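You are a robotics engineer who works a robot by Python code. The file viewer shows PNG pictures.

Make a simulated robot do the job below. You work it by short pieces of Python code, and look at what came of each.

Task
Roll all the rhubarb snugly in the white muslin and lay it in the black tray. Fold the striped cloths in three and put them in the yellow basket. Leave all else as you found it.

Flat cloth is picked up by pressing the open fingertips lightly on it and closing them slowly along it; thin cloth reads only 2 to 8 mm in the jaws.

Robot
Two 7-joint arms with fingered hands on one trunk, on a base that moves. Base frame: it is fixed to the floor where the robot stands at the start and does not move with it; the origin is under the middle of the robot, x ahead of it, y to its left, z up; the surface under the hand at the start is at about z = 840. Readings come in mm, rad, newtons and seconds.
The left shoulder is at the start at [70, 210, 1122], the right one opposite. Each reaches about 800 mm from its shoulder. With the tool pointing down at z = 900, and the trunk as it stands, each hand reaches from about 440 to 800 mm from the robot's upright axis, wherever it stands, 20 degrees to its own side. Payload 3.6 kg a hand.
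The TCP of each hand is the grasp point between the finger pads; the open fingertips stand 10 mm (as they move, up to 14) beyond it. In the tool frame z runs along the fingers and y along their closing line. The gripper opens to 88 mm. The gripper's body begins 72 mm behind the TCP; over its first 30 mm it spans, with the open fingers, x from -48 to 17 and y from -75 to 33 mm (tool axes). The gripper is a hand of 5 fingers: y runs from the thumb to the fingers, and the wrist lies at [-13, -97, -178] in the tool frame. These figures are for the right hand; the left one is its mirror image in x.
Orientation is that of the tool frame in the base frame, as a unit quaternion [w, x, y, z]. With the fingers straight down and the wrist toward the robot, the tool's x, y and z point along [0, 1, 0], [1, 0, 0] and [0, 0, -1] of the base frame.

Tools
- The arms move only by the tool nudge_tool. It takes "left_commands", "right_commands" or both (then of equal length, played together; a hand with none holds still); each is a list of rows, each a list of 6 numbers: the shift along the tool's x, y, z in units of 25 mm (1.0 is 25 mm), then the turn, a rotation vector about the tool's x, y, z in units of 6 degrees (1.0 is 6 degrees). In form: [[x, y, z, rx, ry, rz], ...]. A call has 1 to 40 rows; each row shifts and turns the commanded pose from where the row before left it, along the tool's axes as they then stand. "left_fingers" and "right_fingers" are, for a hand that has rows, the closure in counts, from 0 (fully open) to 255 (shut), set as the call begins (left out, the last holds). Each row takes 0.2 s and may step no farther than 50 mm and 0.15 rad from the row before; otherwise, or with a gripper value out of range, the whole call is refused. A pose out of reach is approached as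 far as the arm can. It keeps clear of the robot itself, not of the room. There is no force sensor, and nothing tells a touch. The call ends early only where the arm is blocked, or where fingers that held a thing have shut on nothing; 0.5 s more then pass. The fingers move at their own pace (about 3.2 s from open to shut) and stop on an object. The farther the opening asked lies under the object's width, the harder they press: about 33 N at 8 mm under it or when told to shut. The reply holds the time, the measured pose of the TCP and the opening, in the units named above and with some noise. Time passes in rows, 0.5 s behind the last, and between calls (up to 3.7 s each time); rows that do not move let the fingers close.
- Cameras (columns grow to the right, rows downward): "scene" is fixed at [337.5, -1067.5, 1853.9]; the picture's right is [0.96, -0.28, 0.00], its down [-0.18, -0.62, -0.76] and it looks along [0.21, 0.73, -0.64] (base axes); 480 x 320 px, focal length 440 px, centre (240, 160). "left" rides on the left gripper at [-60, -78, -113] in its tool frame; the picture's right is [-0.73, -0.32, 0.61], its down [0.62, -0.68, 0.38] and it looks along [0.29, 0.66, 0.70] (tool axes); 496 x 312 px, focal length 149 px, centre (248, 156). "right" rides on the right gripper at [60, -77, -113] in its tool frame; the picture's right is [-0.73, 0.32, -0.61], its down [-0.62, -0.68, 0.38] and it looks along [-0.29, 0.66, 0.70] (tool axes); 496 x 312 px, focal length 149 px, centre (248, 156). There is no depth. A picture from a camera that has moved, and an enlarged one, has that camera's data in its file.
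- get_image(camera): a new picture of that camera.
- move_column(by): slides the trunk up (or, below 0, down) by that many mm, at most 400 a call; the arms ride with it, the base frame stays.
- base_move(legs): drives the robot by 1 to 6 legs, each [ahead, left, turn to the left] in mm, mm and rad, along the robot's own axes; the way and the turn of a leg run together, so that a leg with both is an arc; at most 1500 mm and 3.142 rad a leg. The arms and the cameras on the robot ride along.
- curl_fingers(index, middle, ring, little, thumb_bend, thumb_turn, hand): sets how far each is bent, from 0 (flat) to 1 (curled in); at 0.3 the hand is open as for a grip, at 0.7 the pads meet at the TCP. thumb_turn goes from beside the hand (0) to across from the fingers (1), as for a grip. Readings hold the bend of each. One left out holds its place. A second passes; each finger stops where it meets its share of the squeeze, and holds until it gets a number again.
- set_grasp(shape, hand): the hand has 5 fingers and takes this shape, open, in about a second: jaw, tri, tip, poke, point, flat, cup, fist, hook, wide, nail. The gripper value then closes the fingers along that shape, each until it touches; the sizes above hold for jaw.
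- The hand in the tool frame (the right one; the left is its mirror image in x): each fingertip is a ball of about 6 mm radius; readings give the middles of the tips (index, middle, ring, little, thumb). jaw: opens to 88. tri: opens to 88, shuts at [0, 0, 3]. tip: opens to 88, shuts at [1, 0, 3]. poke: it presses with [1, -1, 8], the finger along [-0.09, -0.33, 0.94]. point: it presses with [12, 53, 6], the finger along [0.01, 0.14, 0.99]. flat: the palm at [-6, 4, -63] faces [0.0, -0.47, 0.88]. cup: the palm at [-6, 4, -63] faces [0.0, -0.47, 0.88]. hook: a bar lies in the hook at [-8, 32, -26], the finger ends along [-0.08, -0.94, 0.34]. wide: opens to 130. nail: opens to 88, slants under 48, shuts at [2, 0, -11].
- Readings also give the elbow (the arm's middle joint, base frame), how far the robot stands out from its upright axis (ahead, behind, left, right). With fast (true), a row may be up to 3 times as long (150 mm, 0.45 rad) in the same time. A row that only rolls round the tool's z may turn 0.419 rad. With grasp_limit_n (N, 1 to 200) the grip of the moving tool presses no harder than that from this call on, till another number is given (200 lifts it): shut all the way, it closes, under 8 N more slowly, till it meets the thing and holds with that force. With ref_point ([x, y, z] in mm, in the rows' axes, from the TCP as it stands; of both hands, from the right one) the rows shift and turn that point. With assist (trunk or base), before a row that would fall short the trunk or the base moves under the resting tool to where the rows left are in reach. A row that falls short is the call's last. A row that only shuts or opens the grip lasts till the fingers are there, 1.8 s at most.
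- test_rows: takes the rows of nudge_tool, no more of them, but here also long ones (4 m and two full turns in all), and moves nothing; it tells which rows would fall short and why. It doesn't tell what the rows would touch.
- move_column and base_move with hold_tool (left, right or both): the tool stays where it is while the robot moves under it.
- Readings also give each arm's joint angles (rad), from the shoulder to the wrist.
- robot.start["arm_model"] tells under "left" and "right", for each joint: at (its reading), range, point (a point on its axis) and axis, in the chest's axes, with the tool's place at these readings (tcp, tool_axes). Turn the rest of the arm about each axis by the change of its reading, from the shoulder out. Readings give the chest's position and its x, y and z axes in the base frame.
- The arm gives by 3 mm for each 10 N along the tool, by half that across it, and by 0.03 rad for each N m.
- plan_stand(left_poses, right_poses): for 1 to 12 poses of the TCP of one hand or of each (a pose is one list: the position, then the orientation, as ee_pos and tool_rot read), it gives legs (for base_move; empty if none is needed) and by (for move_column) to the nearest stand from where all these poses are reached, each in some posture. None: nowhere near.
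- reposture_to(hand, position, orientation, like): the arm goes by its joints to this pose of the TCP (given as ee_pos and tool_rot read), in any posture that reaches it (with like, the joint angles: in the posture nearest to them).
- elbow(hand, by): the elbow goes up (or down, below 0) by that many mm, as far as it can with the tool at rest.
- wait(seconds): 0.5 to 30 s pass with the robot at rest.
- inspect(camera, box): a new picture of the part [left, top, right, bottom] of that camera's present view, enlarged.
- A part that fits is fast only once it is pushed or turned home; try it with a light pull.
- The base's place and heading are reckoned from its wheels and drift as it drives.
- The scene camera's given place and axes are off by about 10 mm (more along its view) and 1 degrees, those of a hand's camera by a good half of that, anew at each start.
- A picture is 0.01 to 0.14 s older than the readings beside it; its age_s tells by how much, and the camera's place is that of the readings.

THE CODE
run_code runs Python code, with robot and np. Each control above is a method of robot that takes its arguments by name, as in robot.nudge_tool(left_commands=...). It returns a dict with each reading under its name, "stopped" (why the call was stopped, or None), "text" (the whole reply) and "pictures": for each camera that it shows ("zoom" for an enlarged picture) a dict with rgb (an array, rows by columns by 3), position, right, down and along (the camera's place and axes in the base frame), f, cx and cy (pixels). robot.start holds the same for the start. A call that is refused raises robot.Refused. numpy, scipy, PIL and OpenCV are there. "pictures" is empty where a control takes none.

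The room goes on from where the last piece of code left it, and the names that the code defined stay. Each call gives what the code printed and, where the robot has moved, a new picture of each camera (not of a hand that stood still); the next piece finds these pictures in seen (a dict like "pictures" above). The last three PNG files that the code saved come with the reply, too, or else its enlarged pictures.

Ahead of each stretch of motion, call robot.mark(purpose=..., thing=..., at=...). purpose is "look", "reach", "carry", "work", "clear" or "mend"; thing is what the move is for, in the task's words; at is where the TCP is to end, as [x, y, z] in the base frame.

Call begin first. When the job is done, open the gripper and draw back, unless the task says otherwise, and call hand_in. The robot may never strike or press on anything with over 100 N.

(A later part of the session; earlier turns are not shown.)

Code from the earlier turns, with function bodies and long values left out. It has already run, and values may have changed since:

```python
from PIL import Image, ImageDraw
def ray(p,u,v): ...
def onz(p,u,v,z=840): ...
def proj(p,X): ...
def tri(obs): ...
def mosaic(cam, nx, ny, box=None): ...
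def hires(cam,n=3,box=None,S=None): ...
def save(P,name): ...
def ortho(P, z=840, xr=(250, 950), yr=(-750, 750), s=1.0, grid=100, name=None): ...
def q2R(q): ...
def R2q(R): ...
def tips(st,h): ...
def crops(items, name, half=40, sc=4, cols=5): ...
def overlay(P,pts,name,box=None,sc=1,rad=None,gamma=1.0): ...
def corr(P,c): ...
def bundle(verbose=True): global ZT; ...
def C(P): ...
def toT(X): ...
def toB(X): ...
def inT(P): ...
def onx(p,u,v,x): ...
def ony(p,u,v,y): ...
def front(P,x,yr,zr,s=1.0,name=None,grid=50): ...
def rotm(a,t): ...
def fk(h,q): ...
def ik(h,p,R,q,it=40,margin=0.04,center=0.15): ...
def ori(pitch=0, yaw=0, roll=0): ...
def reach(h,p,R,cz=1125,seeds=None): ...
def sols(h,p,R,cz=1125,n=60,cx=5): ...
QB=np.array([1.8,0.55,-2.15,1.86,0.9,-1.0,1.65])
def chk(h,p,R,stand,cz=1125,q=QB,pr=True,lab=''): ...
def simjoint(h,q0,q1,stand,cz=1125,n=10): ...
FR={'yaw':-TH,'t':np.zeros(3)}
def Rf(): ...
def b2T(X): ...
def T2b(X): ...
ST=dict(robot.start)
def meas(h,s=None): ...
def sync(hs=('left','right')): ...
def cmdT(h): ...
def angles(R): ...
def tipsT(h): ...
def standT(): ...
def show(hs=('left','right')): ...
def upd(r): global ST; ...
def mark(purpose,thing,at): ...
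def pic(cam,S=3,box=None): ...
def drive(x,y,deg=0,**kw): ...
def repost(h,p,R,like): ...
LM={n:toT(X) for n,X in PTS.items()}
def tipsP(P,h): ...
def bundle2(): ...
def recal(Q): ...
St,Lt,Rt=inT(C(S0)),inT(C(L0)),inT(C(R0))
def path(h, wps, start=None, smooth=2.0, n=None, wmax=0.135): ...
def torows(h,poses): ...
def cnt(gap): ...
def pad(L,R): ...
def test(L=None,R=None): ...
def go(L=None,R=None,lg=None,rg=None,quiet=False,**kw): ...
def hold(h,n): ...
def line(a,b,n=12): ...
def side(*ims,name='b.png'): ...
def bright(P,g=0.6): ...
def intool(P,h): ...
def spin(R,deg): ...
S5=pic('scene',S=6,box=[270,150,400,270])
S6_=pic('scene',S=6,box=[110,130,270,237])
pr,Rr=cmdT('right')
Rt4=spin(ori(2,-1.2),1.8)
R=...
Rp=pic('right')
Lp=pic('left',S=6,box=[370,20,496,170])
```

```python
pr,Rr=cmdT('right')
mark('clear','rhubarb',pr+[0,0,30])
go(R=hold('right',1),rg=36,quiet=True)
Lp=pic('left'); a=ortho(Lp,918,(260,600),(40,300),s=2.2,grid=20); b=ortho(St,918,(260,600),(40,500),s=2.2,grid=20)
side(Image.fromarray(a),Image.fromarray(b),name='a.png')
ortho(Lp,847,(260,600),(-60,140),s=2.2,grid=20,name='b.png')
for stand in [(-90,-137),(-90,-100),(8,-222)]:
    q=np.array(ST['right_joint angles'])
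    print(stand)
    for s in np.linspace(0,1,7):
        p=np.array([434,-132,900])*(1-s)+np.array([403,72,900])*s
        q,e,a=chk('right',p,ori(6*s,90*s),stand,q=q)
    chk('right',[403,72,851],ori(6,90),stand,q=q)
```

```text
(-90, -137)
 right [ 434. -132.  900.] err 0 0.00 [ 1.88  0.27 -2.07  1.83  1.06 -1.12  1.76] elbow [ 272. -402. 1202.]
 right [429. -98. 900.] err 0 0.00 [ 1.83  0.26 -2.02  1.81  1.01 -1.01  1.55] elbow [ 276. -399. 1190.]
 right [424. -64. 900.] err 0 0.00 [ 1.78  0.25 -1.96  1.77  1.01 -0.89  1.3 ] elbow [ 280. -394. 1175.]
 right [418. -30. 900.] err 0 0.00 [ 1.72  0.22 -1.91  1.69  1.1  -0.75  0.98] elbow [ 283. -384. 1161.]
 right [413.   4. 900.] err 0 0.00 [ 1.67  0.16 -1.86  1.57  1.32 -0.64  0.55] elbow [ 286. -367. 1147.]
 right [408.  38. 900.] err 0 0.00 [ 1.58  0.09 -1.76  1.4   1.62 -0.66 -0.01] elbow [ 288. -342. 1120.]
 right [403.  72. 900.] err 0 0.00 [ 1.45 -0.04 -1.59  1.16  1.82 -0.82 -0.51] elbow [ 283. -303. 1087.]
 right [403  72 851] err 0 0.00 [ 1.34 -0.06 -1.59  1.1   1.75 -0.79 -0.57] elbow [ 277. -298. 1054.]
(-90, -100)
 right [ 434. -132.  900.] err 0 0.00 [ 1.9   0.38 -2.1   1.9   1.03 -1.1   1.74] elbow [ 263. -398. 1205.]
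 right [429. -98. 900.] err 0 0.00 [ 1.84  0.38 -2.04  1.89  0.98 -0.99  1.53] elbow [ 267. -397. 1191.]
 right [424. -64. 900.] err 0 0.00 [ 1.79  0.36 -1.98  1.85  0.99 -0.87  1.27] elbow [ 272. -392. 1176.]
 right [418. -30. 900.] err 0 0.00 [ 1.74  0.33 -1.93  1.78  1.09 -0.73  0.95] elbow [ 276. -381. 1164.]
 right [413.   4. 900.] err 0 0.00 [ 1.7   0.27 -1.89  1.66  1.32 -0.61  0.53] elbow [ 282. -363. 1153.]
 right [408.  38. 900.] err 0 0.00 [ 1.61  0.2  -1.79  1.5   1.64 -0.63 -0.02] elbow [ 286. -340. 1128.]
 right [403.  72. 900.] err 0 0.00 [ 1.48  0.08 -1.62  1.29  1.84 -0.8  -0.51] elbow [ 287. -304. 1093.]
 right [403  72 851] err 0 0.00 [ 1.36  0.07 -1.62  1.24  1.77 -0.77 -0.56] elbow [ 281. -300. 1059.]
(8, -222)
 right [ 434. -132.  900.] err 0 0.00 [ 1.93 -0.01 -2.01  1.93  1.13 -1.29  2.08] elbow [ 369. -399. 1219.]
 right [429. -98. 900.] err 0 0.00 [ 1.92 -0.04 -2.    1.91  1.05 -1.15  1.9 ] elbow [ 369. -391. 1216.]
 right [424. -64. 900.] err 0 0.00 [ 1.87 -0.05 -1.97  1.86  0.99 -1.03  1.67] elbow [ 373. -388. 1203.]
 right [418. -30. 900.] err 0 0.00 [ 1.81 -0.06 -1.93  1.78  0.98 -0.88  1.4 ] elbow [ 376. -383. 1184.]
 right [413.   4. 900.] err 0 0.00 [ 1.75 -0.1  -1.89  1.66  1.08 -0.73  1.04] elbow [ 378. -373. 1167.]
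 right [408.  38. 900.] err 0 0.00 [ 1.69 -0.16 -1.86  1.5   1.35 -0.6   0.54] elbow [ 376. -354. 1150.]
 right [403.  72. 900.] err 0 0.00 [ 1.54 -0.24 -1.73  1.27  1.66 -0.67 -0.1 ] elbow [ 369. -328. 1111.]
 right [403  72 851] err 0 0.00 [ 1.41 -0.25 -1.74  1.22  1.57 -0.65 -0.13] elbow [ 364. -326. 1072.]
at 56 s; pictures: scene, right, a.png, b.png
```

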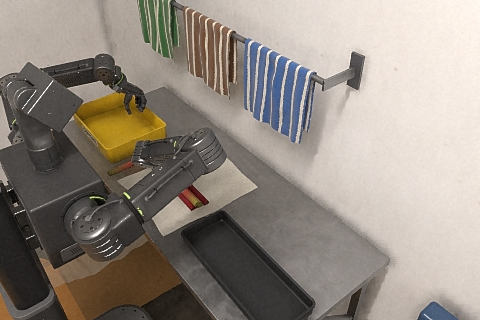

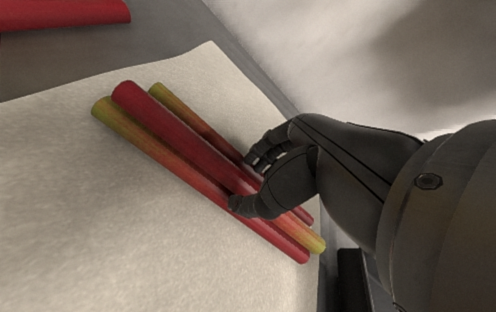

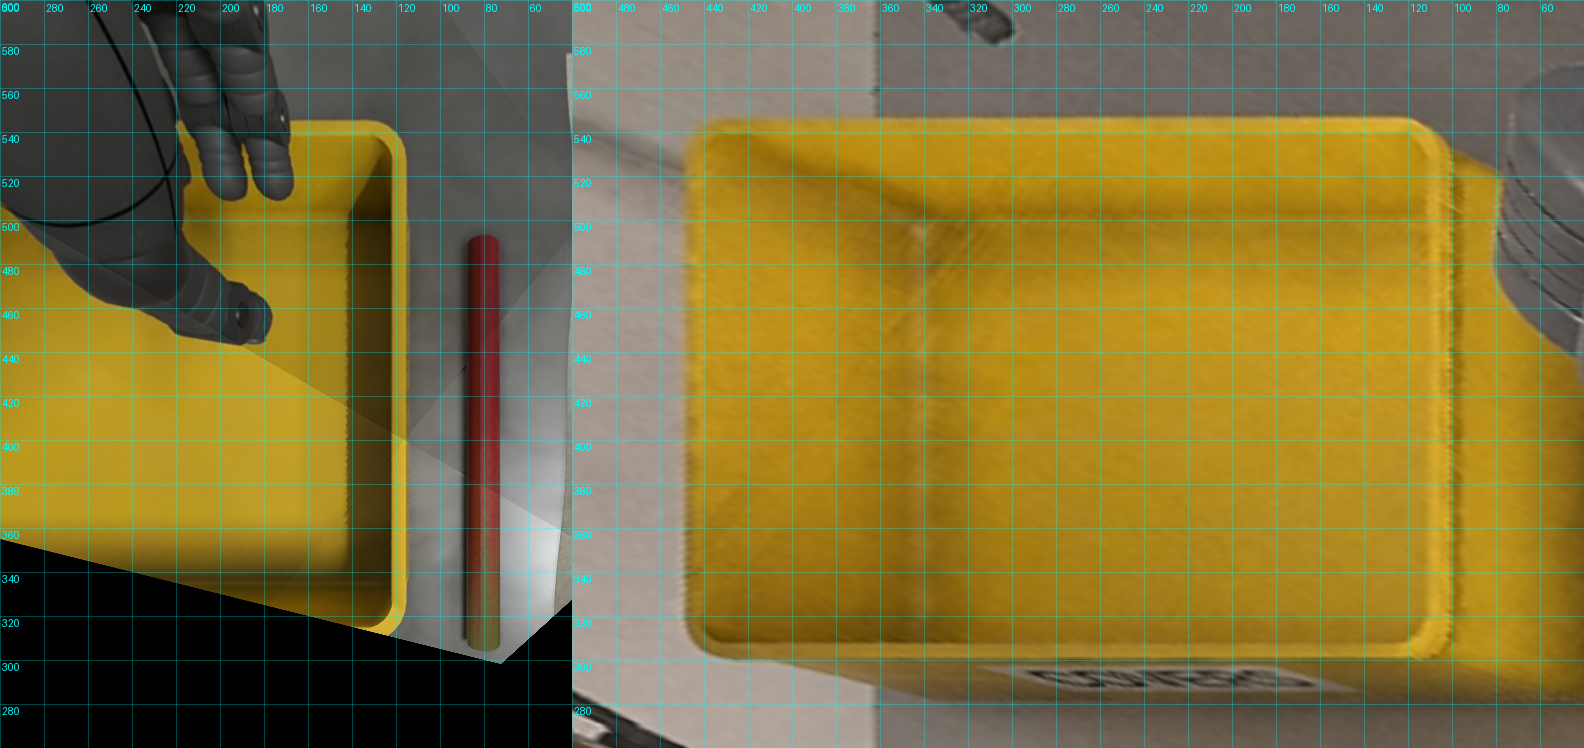

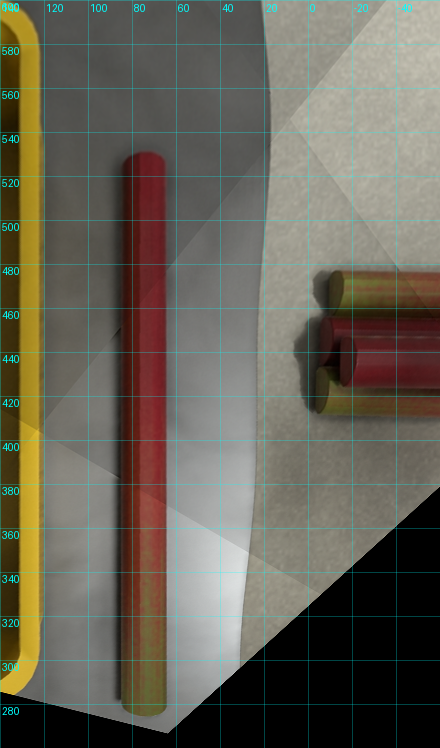

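```python
for stand,cz in [((-100,-137),1125),((-120,-137),1125),((-100,-137),1190)]:
    print(stand,cz)
    q=QB
    for p,pit in [([305,-237,851],0),([305,-237,851],10),([400,-237,930],-10),([500,-237,855],-35),([450,-225,862],0),([450,-225,862],20),([450,-225,862],38),([480,-225,866],0),([500,-225,866],-45),([500,-225,866],-55)]:
        q,e,a=chk('right',p,ori(pit),stand,cz,q=q,lab='%4d'%pit)
```

```text
(-100, -137) 1125
   0 right [ 305 -237  851] err 0 0.00 [ 1.77  0.65 -2.16  2.39  0.67 -1.33  1.97] elbow [ 227. -512. 1158.]
  10 right [ 305 -237  851] err 0 0.00 [ 1.92  0.45 -2.43  2.46  0.46 -1.37  2.33] elbow [ 244. -461. 1201.]
 -10 right [ 400 -237  930] err 0 0.00 [ 2.13  0.53 -2.26  1.98  1.37 -0.95  1.48] elbow [ 213. -480. 1255.]
 -35 right [ 500 -237  855] err 0 0.00 [ 1.65  0.22 -2.06  0.89  1.93 -1.23  0.6 ] elbow [ 275. -385. 1134.]
   0 right [ 450 -225  862] err 0 0.00 [ 1.88  0.47 -2.24  1.85  0.94 -0.93  1.71] elbow [ 246. -462. 1194.]
  20 right [ 450 -225  862] err 0 0.00 [ 1.73  0.54 -2.19  2.02  0.36 -1.21  2.  ] elbow [ 245. -481. 1150.]
  38 right [ 450 -225  862] err 101 0.23 [ 2.    0.08 -2.53  2.04  0.18 -1.37  2.76] elbow [ 259. -354. 1230.]
   0 right [ 480 -225  866] err 0 0.00 [ 1.84  0.46 -2.19  1.72  1.   -0.91  1.58] elbow [ 250. -458. 1183.]
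 -45 right [ 500 -225  866] err 3 0.02 [ 1.66 -0.04 -2.53  0.5   2.55 -1.37  0.32] elbow [ 277. -315. 1128.]
 -55 right [ 500 -225  866] err 24 0.12 [ 1.7   0.01 -2.53  0.63  2.59 -1.37  0.35] elbow [ 277. -330. 1141.]
(-120, -137) 1125
   0 right [ 305 -237  851] err 0 0.00 [ 1.77  0.65 -2.15  2.33  0.69 -1.28  1.92] elbow [ 206. -512. 1158.]
  10 right [ 305 -237  851] err 0 0.00 [ 1.82  0.56 -2.31  2.4   0.46 -1.37  2.16] elbow [ 217. -490. 1172.]
 -10 right [ 400 -237  930] err 0 0.00 [ 2.03  0.56 -2.15  1.89  1.36 -1.02  1.4 ] elbow [ 202. -486. 1230.]
 -35 right [ 500 -237  855] err 0 0.00 [ 1.58  0.13 -1.97  0.67  1.88 -1.31  0.49] elbow [ 258. -360. 1114.]
   0 right [ 450 -225  862] err 0 0.00 [ 1.82  0.47 -2.17  1.76  0.97 -0.94  1.61] elbow [ 229. -463. 1179.]
  20 right [ 450 -225  862] err 0 0.00 [ 1.68  0.54 -2.13  1.94  0.36 -1.17  1.93] elbow [ 225. -482. 1139.]
  38 right [ 450 -225  862] err 0 0.00 [ 1.26  0.65 -1.82  1.98 -0.2  -1.36  1.81] elbow [ 198. -507. 1036.]
   0 right [ 480 -225  866] err 0 0.00 [ 1.48  0.54 -1.7   1.63  0.86 -1.15  1.28] elbow [ 226. -479. 1096.]
 -45 right [ 500 -225  866] err 15 0.05 [ 1.66 -0.04 -2.53  0.45  2.55 -1.37  0.3 ] elbow [ 257. -314. 1126.]
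 -55 right [ 500 -225  866] err 33 0.15 [ 1.68 -0.   -2.53  0.56  2.59 -1.37  0.33] elbow [ 257. -327. 1134.]
(-100, -137) 1190
   0 right [ 305 -237  851] err 0 0.00 [ 1.57  0.62 -2.21  2.29  0.47 -1.32  2.01] elbow [ 233. -504. 1172.]
  10 right [ 305 -237  851] err 1 0.01 [ 1.75  0.36 -2.53  2.33  0.3  -1.37  2.44] elbow [ 262. -438. 1219.]
 -10 right [ 400 -237  930] err 0 0.00 [ 1.95  0.52 -2.26  1.95  1.16 -0.94  1.59] elbow [ 234. -478. 1275.]
 -35 right [ 500 -237  855] err 0 0.00 [ 1.5   0.17 -2.02  0.77  1.85 -1.17  0.57] elbow [ 275. -372. 1153.]
   0 right [ 450 -225  862] err 0 0.00 [ 1.67  0.47 -2.19  1.77  0.76 -0.95  1.74] elbow [ 255. -462. 1200.]
  20 right [ 450 -225  862] err 0 0.00 [ 1.49  0.54 -2.12  1.9   0.18 -1.21  1.98] elbow [ 244. -480. 1151.]
  38 right [ 450 -225  862] err 0 0.00 [ 1.07  0.62 -1.81  1.89 -0.38 -1.35  1.87] elbow [ 201. -500. 1055.]
   0 right [ 480 -225  866] err 0 0.00 [ 1.31  0.55 -1.68  1.64  0.69 -1.13  1.35] elbow [ 237. -481. 1115.]
 -45 right [ 500 -225  866] err 82 0.30 [ 1.47 -0.15 -2.53  0.22  2.82 -1.37  0.2 ] elbow [ 267. -283. 1136.]
 -55 right [ 500 -225  866] err 86 0.29 [ 1.54 -0.11 -2.53  0.38  2.82 -1.37  0.22] elbow [ 272. -294. 1156.]
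at 56 s; pictures: none, as the robot has not moved
```

```python
def track(h,poses,stand,cz,q,margin=0.05):
    out=[]
    for p,R in poses:
        pc=np.array(p,float)-[stand[0]+5,stand[1],cz]
        q,e,a=ik(h,pc,R,q,it=40,margin=margin); out.append((q.copy(),e,a))
    return out
for cz in [1125,1190,1250,1310]:
    for d in [400,450,500,550,600]:
        res=[]
        for sg in (-1,1):
            q=ik('right',np.array([d-5,-90,862-cz]),ori(0),QB,it=80)[0]; last=None
            for pit in range(0,81,5):
                q,e,a=ik('right',np.array([d-5,-90,862-cz]),ori(sg*pit),q,it=60,center=0.3)
                if e>1.5 or a>0.01: break
                last=sg*pit
            res.append(last)
        print(cz,d,res,end=' | ')
    print()
```

```text
1125 400 [-75, 10] | 1125 450 [-65, 15] | 1125 500 [-60, 25] | 1125 550 [-50, 80] | 1125 600 [-40, 80] | 
1190 400 [-75, 5] | 1190 450 [-70, 15] | 1190 500 [-60, 20] | 1190 550 [-50, 80] | 1190 600 [-40, 80] | 
1250 400 [-75, 5] | 1250 450 [-70, 80] | 1250 500 [-60, 80] | 1250 550 [-50, 80] | 1250 600 [-35, 80] | 
1310 400 [-75, 80] | 1310 450 [-65, 80] | 1310 500 [-55, 80] | 1310 550 [-40, 80] | 1310 600 [-30, 70] |
at 56 s; pictures: none, as the robot has not moved
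```

```python
pr,Rr=cmdT('right')
mark('clear','rhubarb',pr+[0,0,150])
upd(robot.move_column(by=150)); sync()
mark('reach','rhubarb',[403,72,851])
drive(-65,-137,0); show()
S7=pic('scene'); Lp=pic('left'); Rp=pic('right')
a=ortho(S7,841,(250,700),(-340,140),s=1.1,grid=50); b=ortho(Rp,841,(250,700),(-340,140),s=1.1,grid=50); c=ortho(Lp,841,(250,700),(-340,140),s=1.1,grid=50)
side(*[Image.fromarray(x) for x in (a,b,c)],name='a.png')
def tipcheck(P,hs=('left','right'),ks=(4,0),name='b.png'):
    Q=dict(P); Q['rgb']=(255*(P['rgb']/255.)**0.6).astype(np.uint8); items=[]
    for h in hs:
        for k in ks:
            u,v=proj(P,tipsT(h)[k]); items.append((Q,u,v,f'{h} {k}')); print(h,k,round(u,1),round(v,1))
    crops(items,name,half=30,sc=6,cols=4)
tipcheck(S7)
```

```text
left T [ 375.7  235.2 1149.1] pyr [-7.9  0.3  0. ] cmd-meas [0. 0. 0.] 0.000 gap 30.4 q [ 2.3   1.53 -2.09  2.1   1.42 -1.31  0.59] elb [  44.  377. 1285.]
right T [ 361.6  -48.6 1018.5] pyr [ 2.   1.  -0.1] cmd-meas [0. 0. 0.] 0.000 gap 37.0 q [ 1.82 -0.02 -2.03  1.94  0.98 -1.35  2.12] elb [ 308. -315. 1332.]
t 60.3 stand [ -62.3 -139.8    0.2] chest z 1273.6 stopped None
left 4 271.9 217.3
left 0 310.0 211.9
right 4 396.9 438.2
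right 0 435.3 417.1
at 60 s; pictures: scene, right, left, a.png, b.png
```

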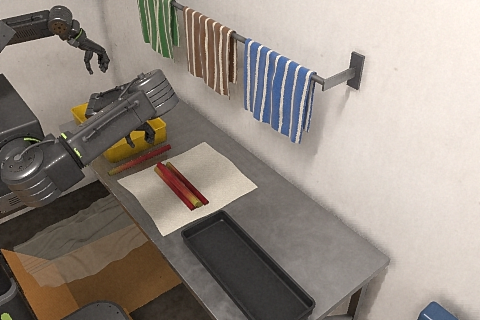

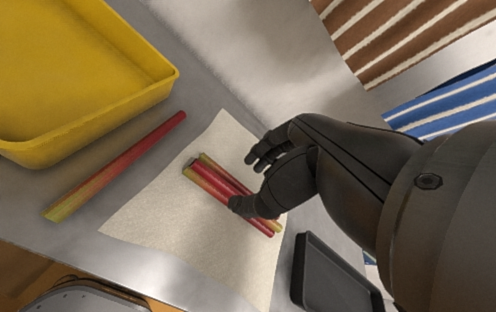

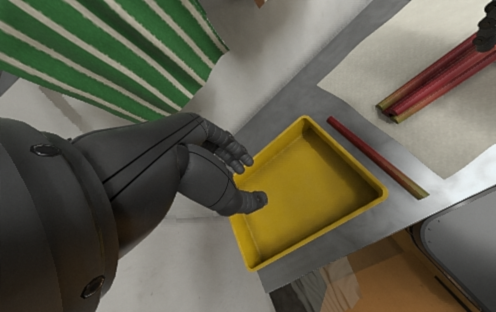

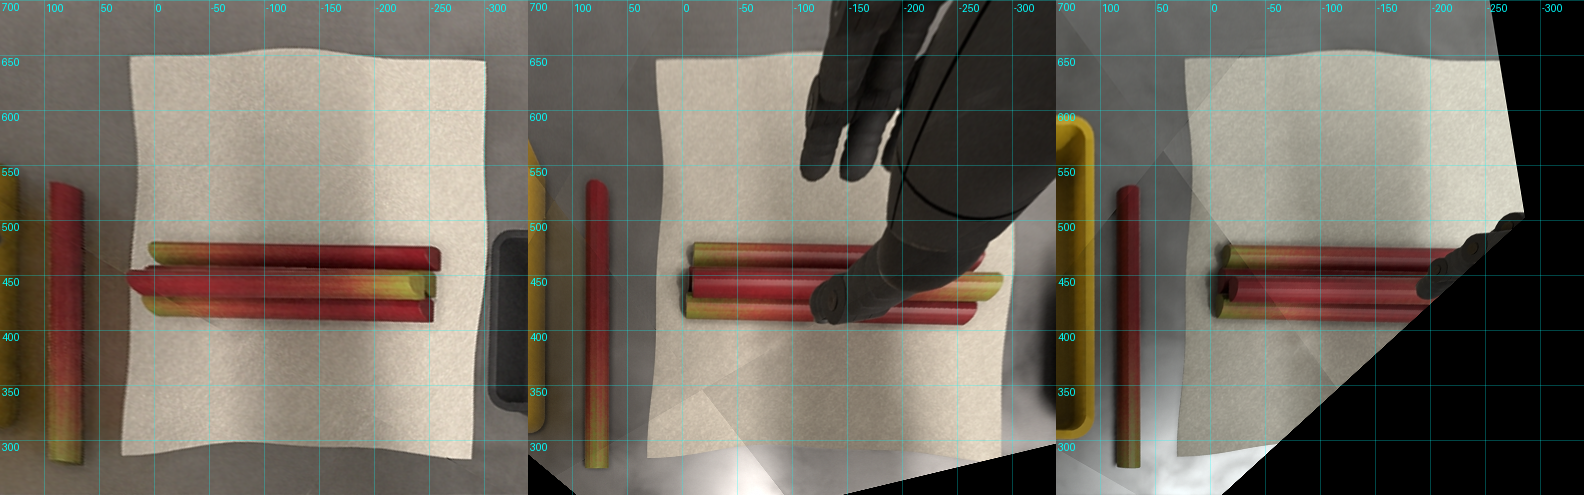

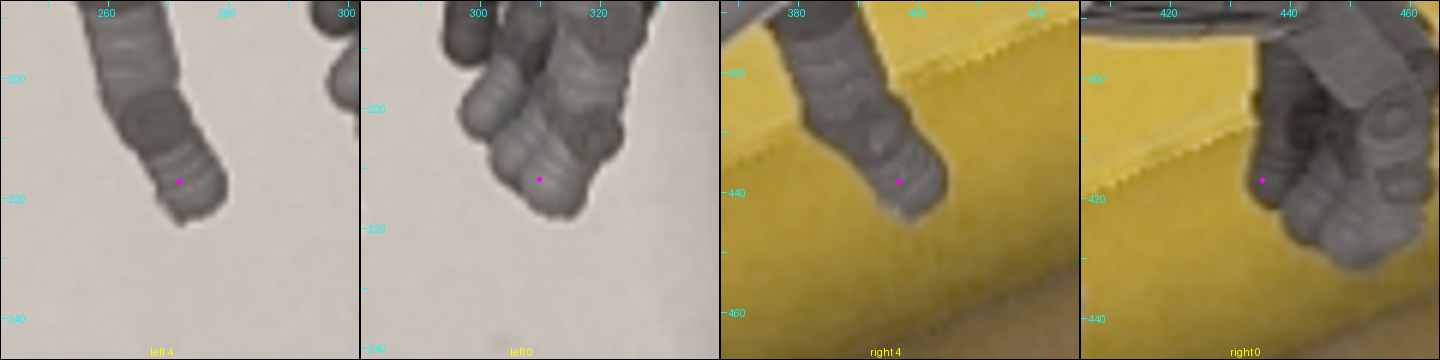

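```python
FR['t']=np.array([1.5,-1.5,0])
R=path('right',[([400,55,935],ori(7,88),42,0.14),([400,68,905],ori(7,90),25),([400,71,878],None,18)])
test(R=R)
mark('reach','rhubarb',[400,72,851])
go(R=R,rg=33)
print(tipsT('right').round(1))
Rp=pic('right');ortho(Rp,847,(260,560),(0,160),s=3,grid=20,name='c.png')
Lp=pic('left',S=6,box=[290,80,460,220]); bright(Lp,0.7).save('a.png')
```

```text
TEST 16 rows: every row is in reach
right fingertips at the last pose, as now bent (base frame): [[332.0, 232.0, 878.0], [346.0, 237.0, 878.0], [358.0, 242.0, 882.0], [370.0, 248.0, 892.0], [354.0, 189.0, 873.0]]
right T [399.7  71.6 878.5] pyr [ 7.2 90.  -0.1] cmd-meas [ 0.3 -0.6 -0.5] 0.004 gap 34.7 q [ 1.12 -0.09 -1.7   1.01  1.71 -0.59 -0.7 ] elb [ 281. -294. 1136.]
t 64.0 stand [ -60.8 -141.3    0.2] chest z 1273.5 stopped None
[[394.9  93.6 878.1]
 [408.8  93.9 878.2]
 [423.3  94.3 882.1]
 [435.4  95.3 891.6]
 [400.   48.3 874.3]]
at 64 s; pictures: scene, right, c.png, a.png
```

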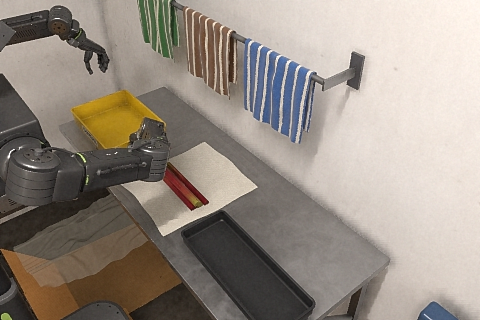

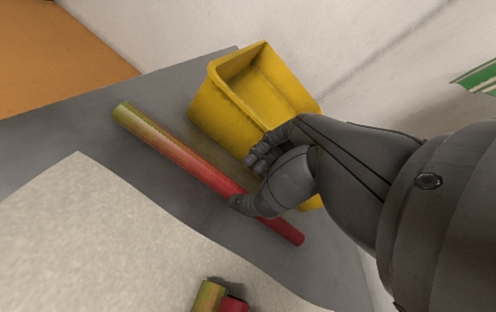

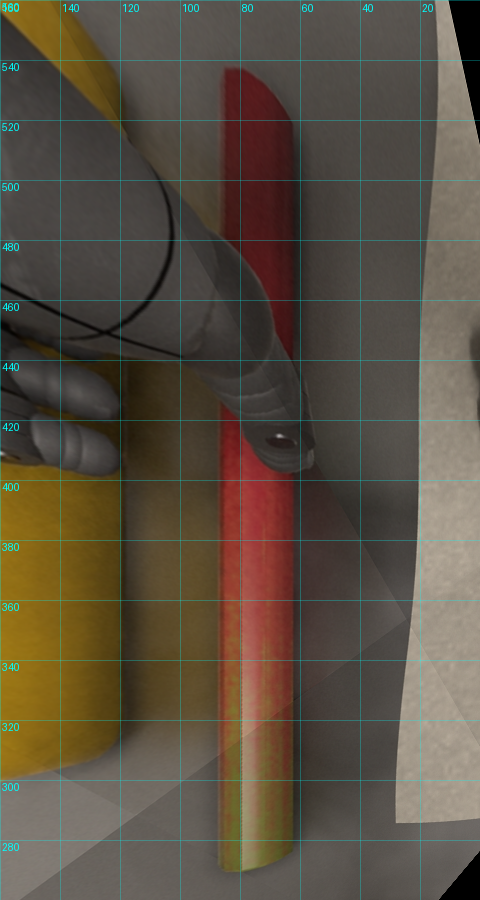

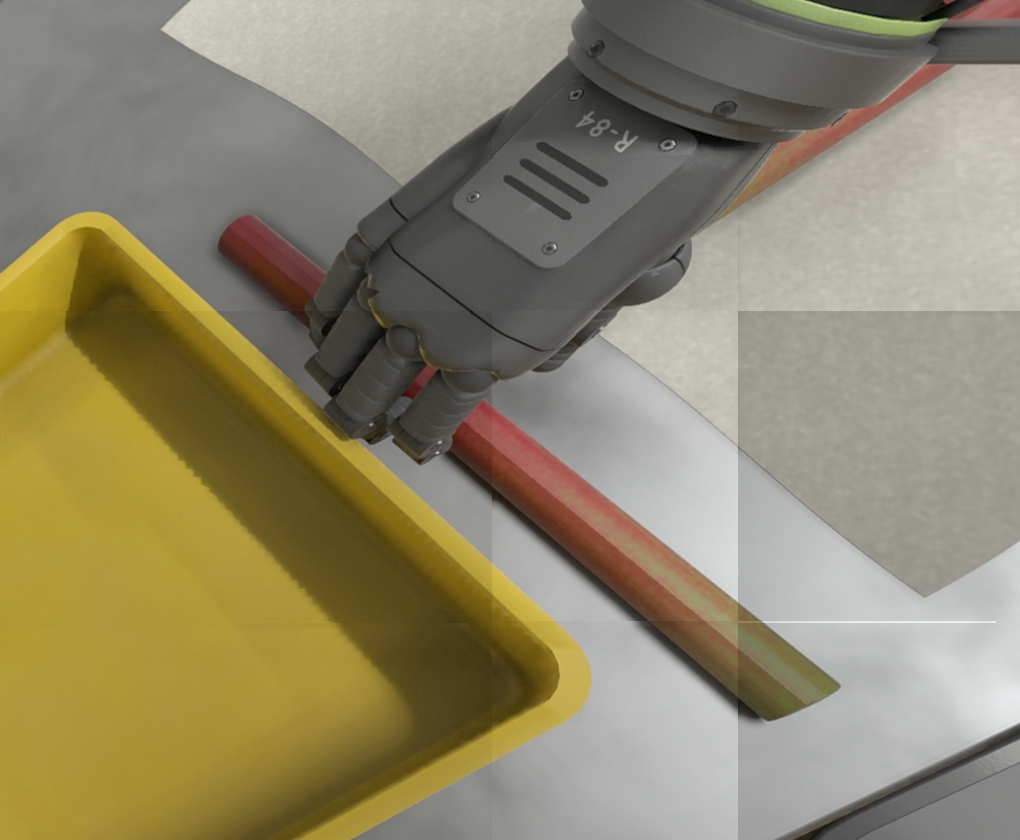

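```python
R=path('right',[([400,71,850.5],ori(5,90),13)],smooth=1)
go(R=R)
go(R=hold('right',1),rg=0,grasp_limit_n=10)
print(tipsT('right').round(1))
Rp=pic('right');ortho(intool(Rp,'right'),-4,(-50,50),(-160,160),s=4,grid=20,name='c.png')
```

```text
right T [399.9  71.9 851.7] pyr [ 5.2 90.1 -0. ] cmd-meas [ 0.1 -0.9 -1.2] 0.005 gap 34.7 q [ 1.04 -0.15 -1.64  0.88  1.66 -0.64 -0.78] elb [ 267. -278. 1119.]
t 65.1 stand [ -60.8 -141.3    0.2] chest z 1273.9 stopped None
right T [400.3  71.7 851.3] pyr [ 5.2 90.1 -0.2] cmd-meas [-0.3 -0.7 -0.8] 0.005 gap 15.0 q [ 1.04 -0.15 -1.64  0.88  1.66 -0.64 -0.78] elb [ 267. -277. 1119.]
t 67.0 stand [ -60.8 -141.3    0.2] chest z 1273.9 stopped None
[[395.4  83.4 849.1]
 [409.2  83.2 848.5]
 [423.1  81.8 851.9]
 [435.7  79.3 862. ]
 [400.7  56.1 847.9]]
at 67 s; pictures: scene, right, c.png
```

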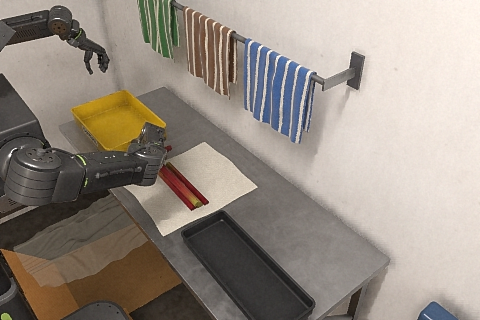

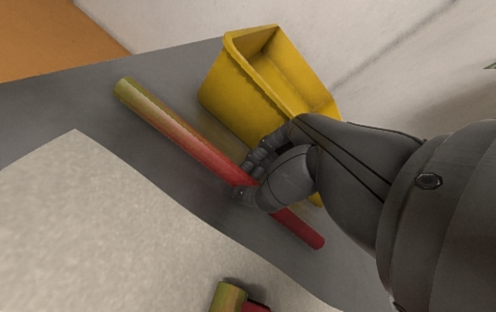

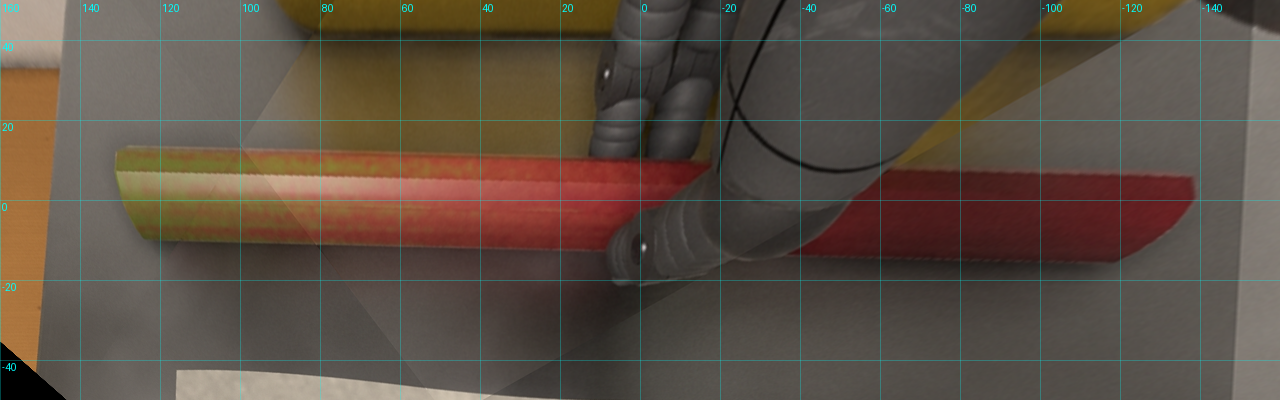

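```python
pr,Rr=cmdT('right')
Rt5=spin(ori(-17,-1.2),1.5)
R=path('right',[(pr+[0,-10,22],None,12),([405,20,915],ori(4,78),32),([455,-120,918],Rt5,40,0.14),([461,-133,895],None,22),([460,-133,871.5],None,9)])
test(R=R)
mark('carry','rhubarb',[460,-133,871.5])
go(R=R)
print(tipsT('right').round(1))
Lp=pic('left',S=6,box=[360,20,496,150]); bright(Lp,0.7).save('a.png')
S5=pic('scene',S=6,box=[110,130,270,237]); save(S5,'b.png')
```

```text
TEST 20 rows: every row is in reach
right fingertips at the last pose, as now bent (base frame): [[482.0, 51.0, 866.0], [488.0, 39.0, 865.0], [493.0, 25.0, 869.0], [498.0, 13.0, 879.0], [461.0, 38.0, 874.0]]
right T [ 460.5 -132.3  872. ] pyr [-16.9   0.5   0.6] cmd-meas [-0.5 -0.7 -0.5] 0.006 gap 14.3 q [ 1.21  0.25 -1.72  1.38  0.91 -1.16  1.32] elb [ 293. -398. 1159.]
t 71.4 stand [ -60.8 -141.3    0.2] chest z 1273.2 stopped None
[[ 470.5 -127.3  865.6]
 [ 469.6 -141.8  866.1]
 [ 470.7 -154.1  869.6]
 [ 471.8 -167.8  878.6]
 [ 445.4 -131.5  874.4]]
at 71 s; pictures: scene, right, a.png, b.png
```

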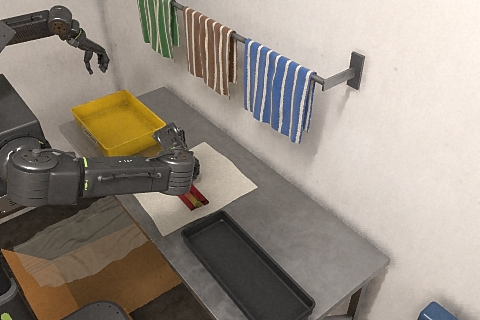

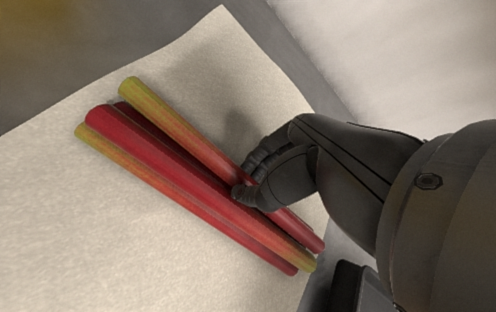

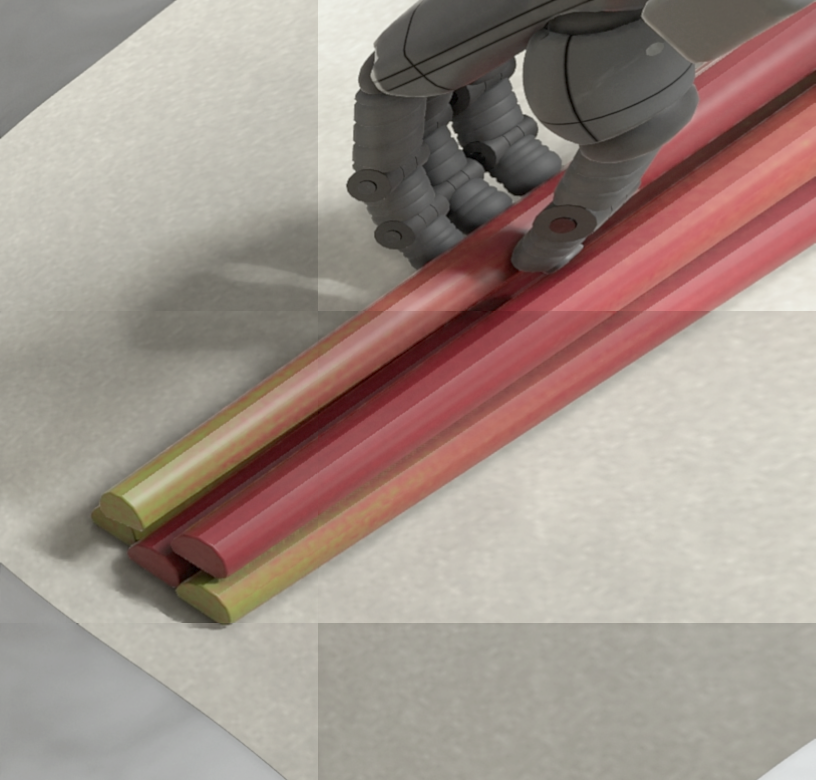

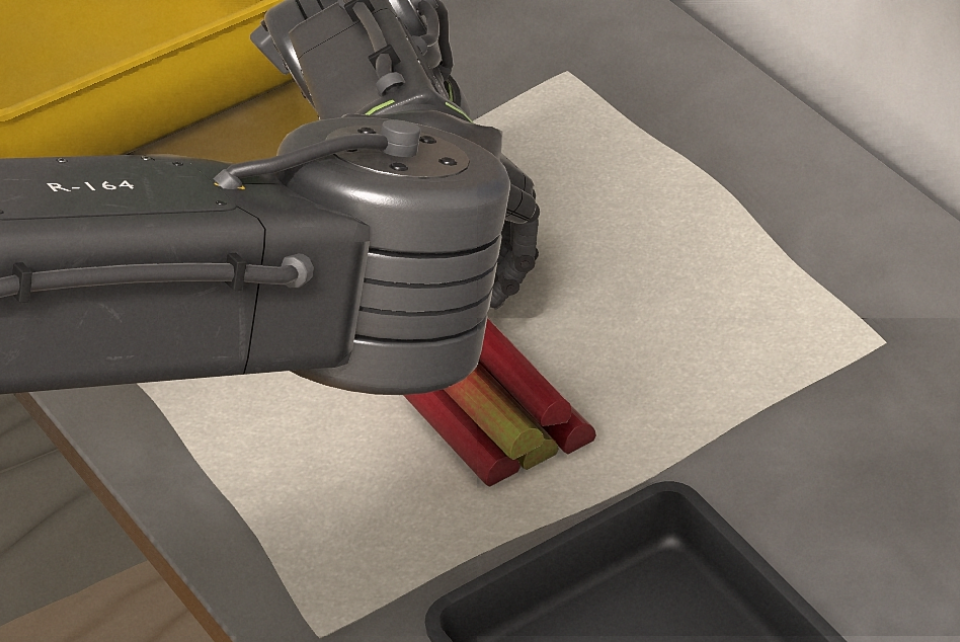

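```python
pr,Rr=cmdT('right')
mark('clear','rhubarb',pr+[8,0,35])
go(R=hold('right',1),rg=31,quiet=True)
R=path('right',[(pr+[8,0,35],None,15),([420,-205,930],ori(-6,0),35),([325,-234,905],ori(1.5,0),35),([312,-234,870],None,18)])
L=path('left',[('hold',2),([340,20,1000],ori(0,0),45),([320,-38,920],ori(1.5,0),40),([318,-38,870],None,20)])
test(L,R)
```

```text
TEST 15 rows: every row is in reach
left fingertips at the last pose, as now bent (base frame): [[330.0, 83.0, 867.0], [325.0, 96.0, 867.0], [319.0, 110.0, 870.0], [317.0, 121.0, 880.0], [288.0, 72.0, 867.0]]
right fingertips at the last pose, as now bent (base frame): [[392.0, -92.0, 867.0], [397.0, -105.0, 867.0], [402.0, -118.0, 870.0], [408.0, -130.0, 880.0], [353.0, -112.0, 866.0]]
at 73 s; pictures: scene, right
```

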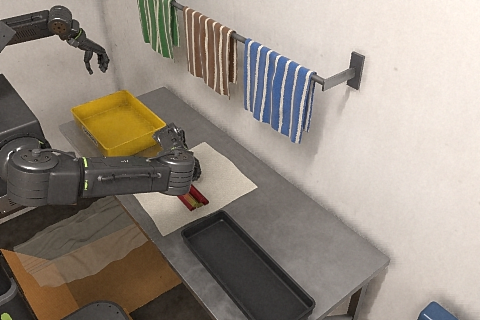

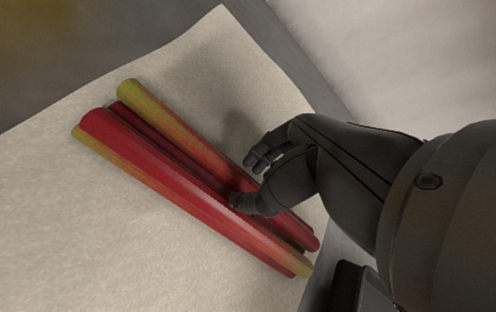

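```python
S5=pic('scene',S=6,box=[160,170,240,224]); 
Lp=pic('left',S=6,box=[360,70,443,122]); 
side(bright(S5,0.8).resize((720,486)),bright(Lp,0.7).resize((747,468)),name='a.png'); print(tipsT('right').round(1))
```

```text
[[ 479.3 -128.4  862.9]
 [ 479.6 -141.1  862.6]
 [ 480.5 -156.3  865.1]
 [ 484.7 -168.9  873.7]
 [ 438.  -133.5  875.3]]
at 73 s; pictures: a.png
```

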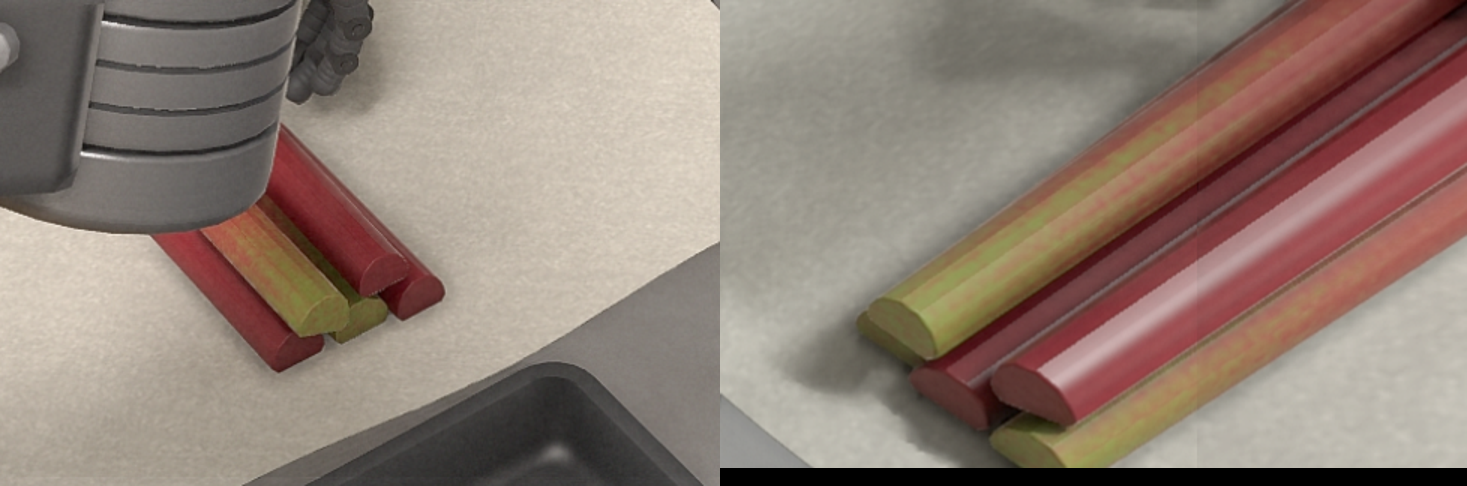

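```python
mark('reach','white muslin',[312,-234,851])
go(L,R,lg=30,rg=30)
print(tipsT('left').round(1),tipsT('right').round(1))
Lp=pic('left'); Rp=pic('right')
a=ortho(Lp,841.5,(250,520),(-320,60),s=2,grid=20); b=ortho(Rp,841.5,(250,520),(-320,60),s=2,grid=20)
side(Image.fromarray(a),Image.fromarray(b),name='a.png')
S5=pic('scene',S=6,box=[100,130,270,250]); save(S5,'b.png')
```

```text
left T [317.9 -39.  869.8] pyr [1.5 0.2 0. ] cmd-meas [0.1 1.  0.2] 0.004 gap 30.4 q [ 1.33  0.59 -2.23  2.21  0.22 -1.38  2.08] elb [ 263.  221. 1189.]
right T [ 312.2 -233.8  869.7] pyr [1.5 0.1 0.2] cmd-meas [-0.2 -0.2  0.3] 0.004 gap 30.4 q [ 1.3   0.57 -2.21  2.21  0.21 -1.41  2.08] elb [ 266. -497. 1183.]
t 76.9 stand [ -60.8 -141.3    0.2] chest z 1274.1 stopped None
[[339.  -43.4 867.9]
 [339.7 -30.  867.9]
 [338.3 -14.3 870.4]
 [340.1  -3.5 880.1]
 [295.9 -39.4 867. ]] [[ 333.  -229.6  867.6]
 [ 333.3 -242.3  867.4]
 [ 334.1 -256.3  869.6]
 [ 334.3 -270.   879.7]
 [ 289.9 -234.2  866.3]]
at 77 s; pictures: scene, right, left, a.png, b.png
```

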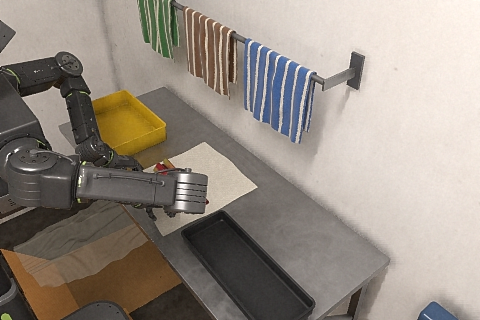

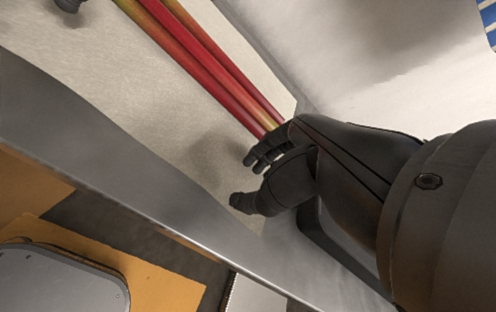

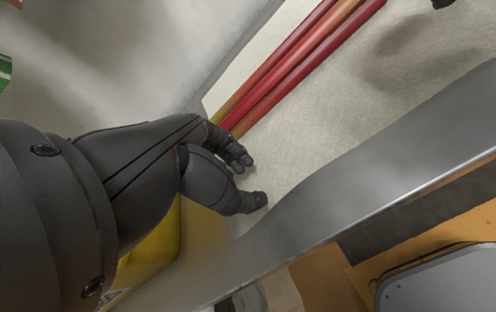

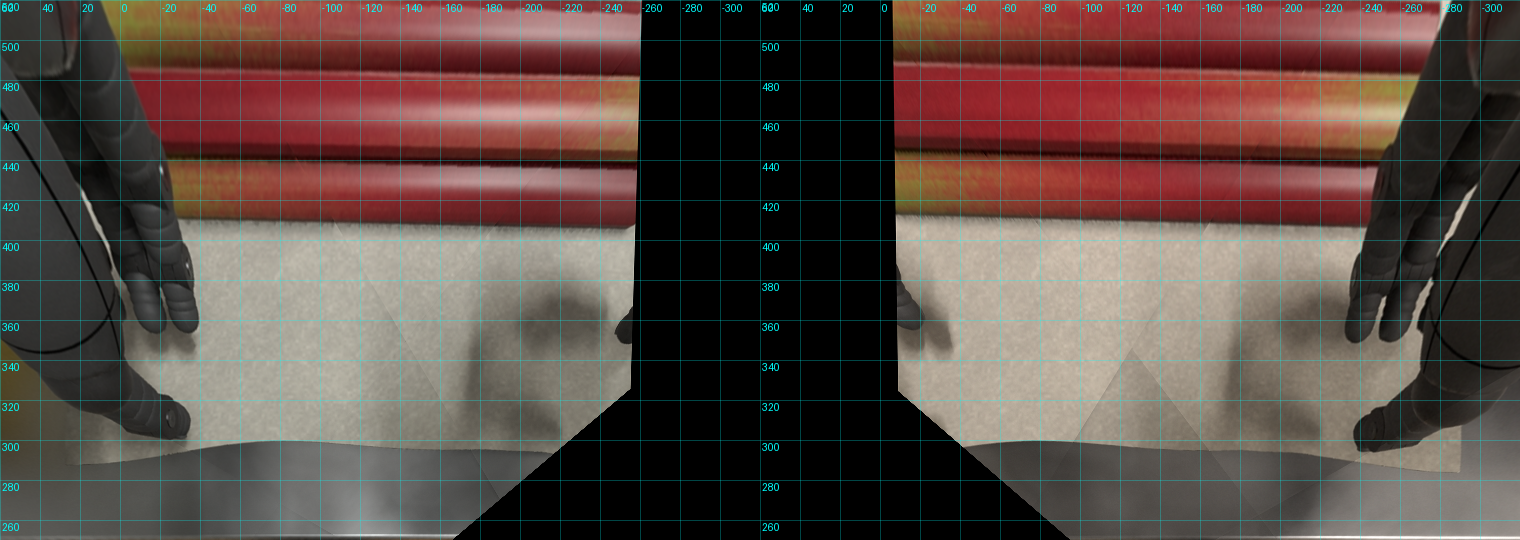

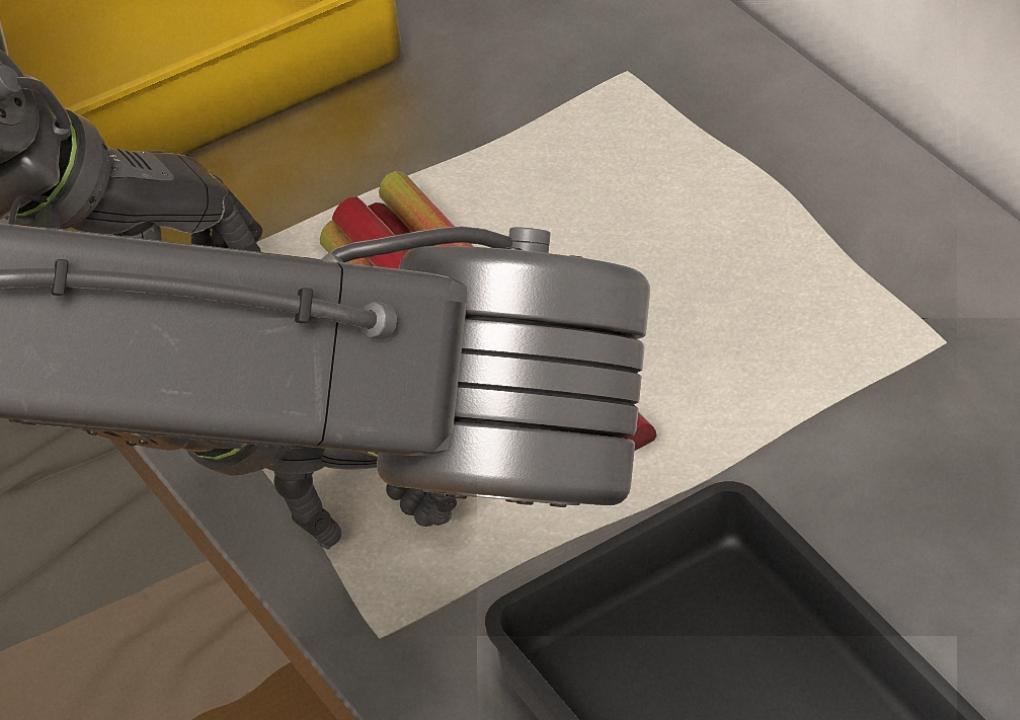

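```python
L=path('left',[([322,-39,848.3],ori(0.5,0),9)],smooth=1); R=path('right',[([317,-234,848.3],ori(0.5,0),9)],smooth=1)
go(L,R)
print(tipsT('left').round(1),tipsT('right').round(1))
mark('work','white muslin',[329,-234,848.3])
L=path('left',[([334,-39,848.3],None,2.7),('hold',2)],smooth=0.3); R=path('right',[([329,-234,848.3],None,2.7),('hold',2)],smooth=0.3)
go(L,R,lg=0,rg=0,grasp_limit_n=20)
print(tipsT('left').round(1),tipsT('right').round(1))
Lp=pic('left',S=4,box=[190,60,420,270]); Rp=pic('right',S=4,box=[76,60,306,270])
side(bright(Lp,0.8).resize((760,694)),bright(Rp,0.8).resize((760,694)),name='a.png')
S5=pic('scene',S=6,box=[130,180,210,240]); save(S5,'b.png')
```

```text
left T [320.9 -39.6 850.2] pyr [ 0.6  0.1 -0. ] cmd-meas [ 1.1  0.6 -1.9] 0.002 gap 30.6 q [ 1.29  0.58 -2.23  2.13  0.2  -1.33  2.07] elb [ 262.  217. 1179.]
right T [ 316.3 -233.8  850.4] pyr [0.6 0.1 0.1] cmd-meas [ 0.7 -0.2 -2.1] 0.003 gap 31.1 q [ 1.27  0.56 -2.21  2.14  0.2  -1.36  2.07] elb [ 264. -494. 1173.]
t 78.2 stand [ -60.8 -141.3    0.2] chest z 1274.4 stopped None
[[342.1 -44.1 848. ]
 [342.8 -30.7 847.9]
 [341.4 -15.  850.4]
 [343.4  -4.2 860.1]
 [299.  -40.  847.8]] [[ 337.1 -229.6  847.9]
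 [ 337.4 -242.3  847.8]
 [ 338.2 -256.3  850. ]
 [ 338.6 -270.   860. ]
 [ 294.8 -234.6  848.2]]
left T [333.5 -39.5 851.1] pyr [ 0.7  0.2 -0.1] cmd-meas [ 0.5  0.5 -2.8] 0.006 gap 0.0 q [ 1.31  0.57 -2.23  2.1   0.23 -1.29  2.06] elb [ 265.  216. 1184.]
right T [ 328.6 -233.3  851.6] pyr [0.8 0.1 0.1] cmd-meas [ 0.4 -0.7 -3.3] 0.005 gap 0.0 q [ 1.28  0.56 -2.2   2.11  0.23 -1.33  2.05] elb [ 265. -495. 1176.]
t 80.1 stand [ -60.8 -141.3    0.2] chest z 1273.6 stopped None
[[334.7 -45.3 847.5]
 [332.8 -29.6 848.5]
 [332.1 -16.6 851. ]
 [333.6  -3.7 861.7]
 [322.4 -39.5 847.9]] [[ 330.9 -227.3  847.9]
 [ 331.4 -241.7  847.1]
 [ 326.8 -255.7  851.3]
 [ 328.6 -269.7  861.1]
 [ 319.9 -234.3  847.4]]
at 81 s; pictures: scene, right, left, a.png, b.png
```

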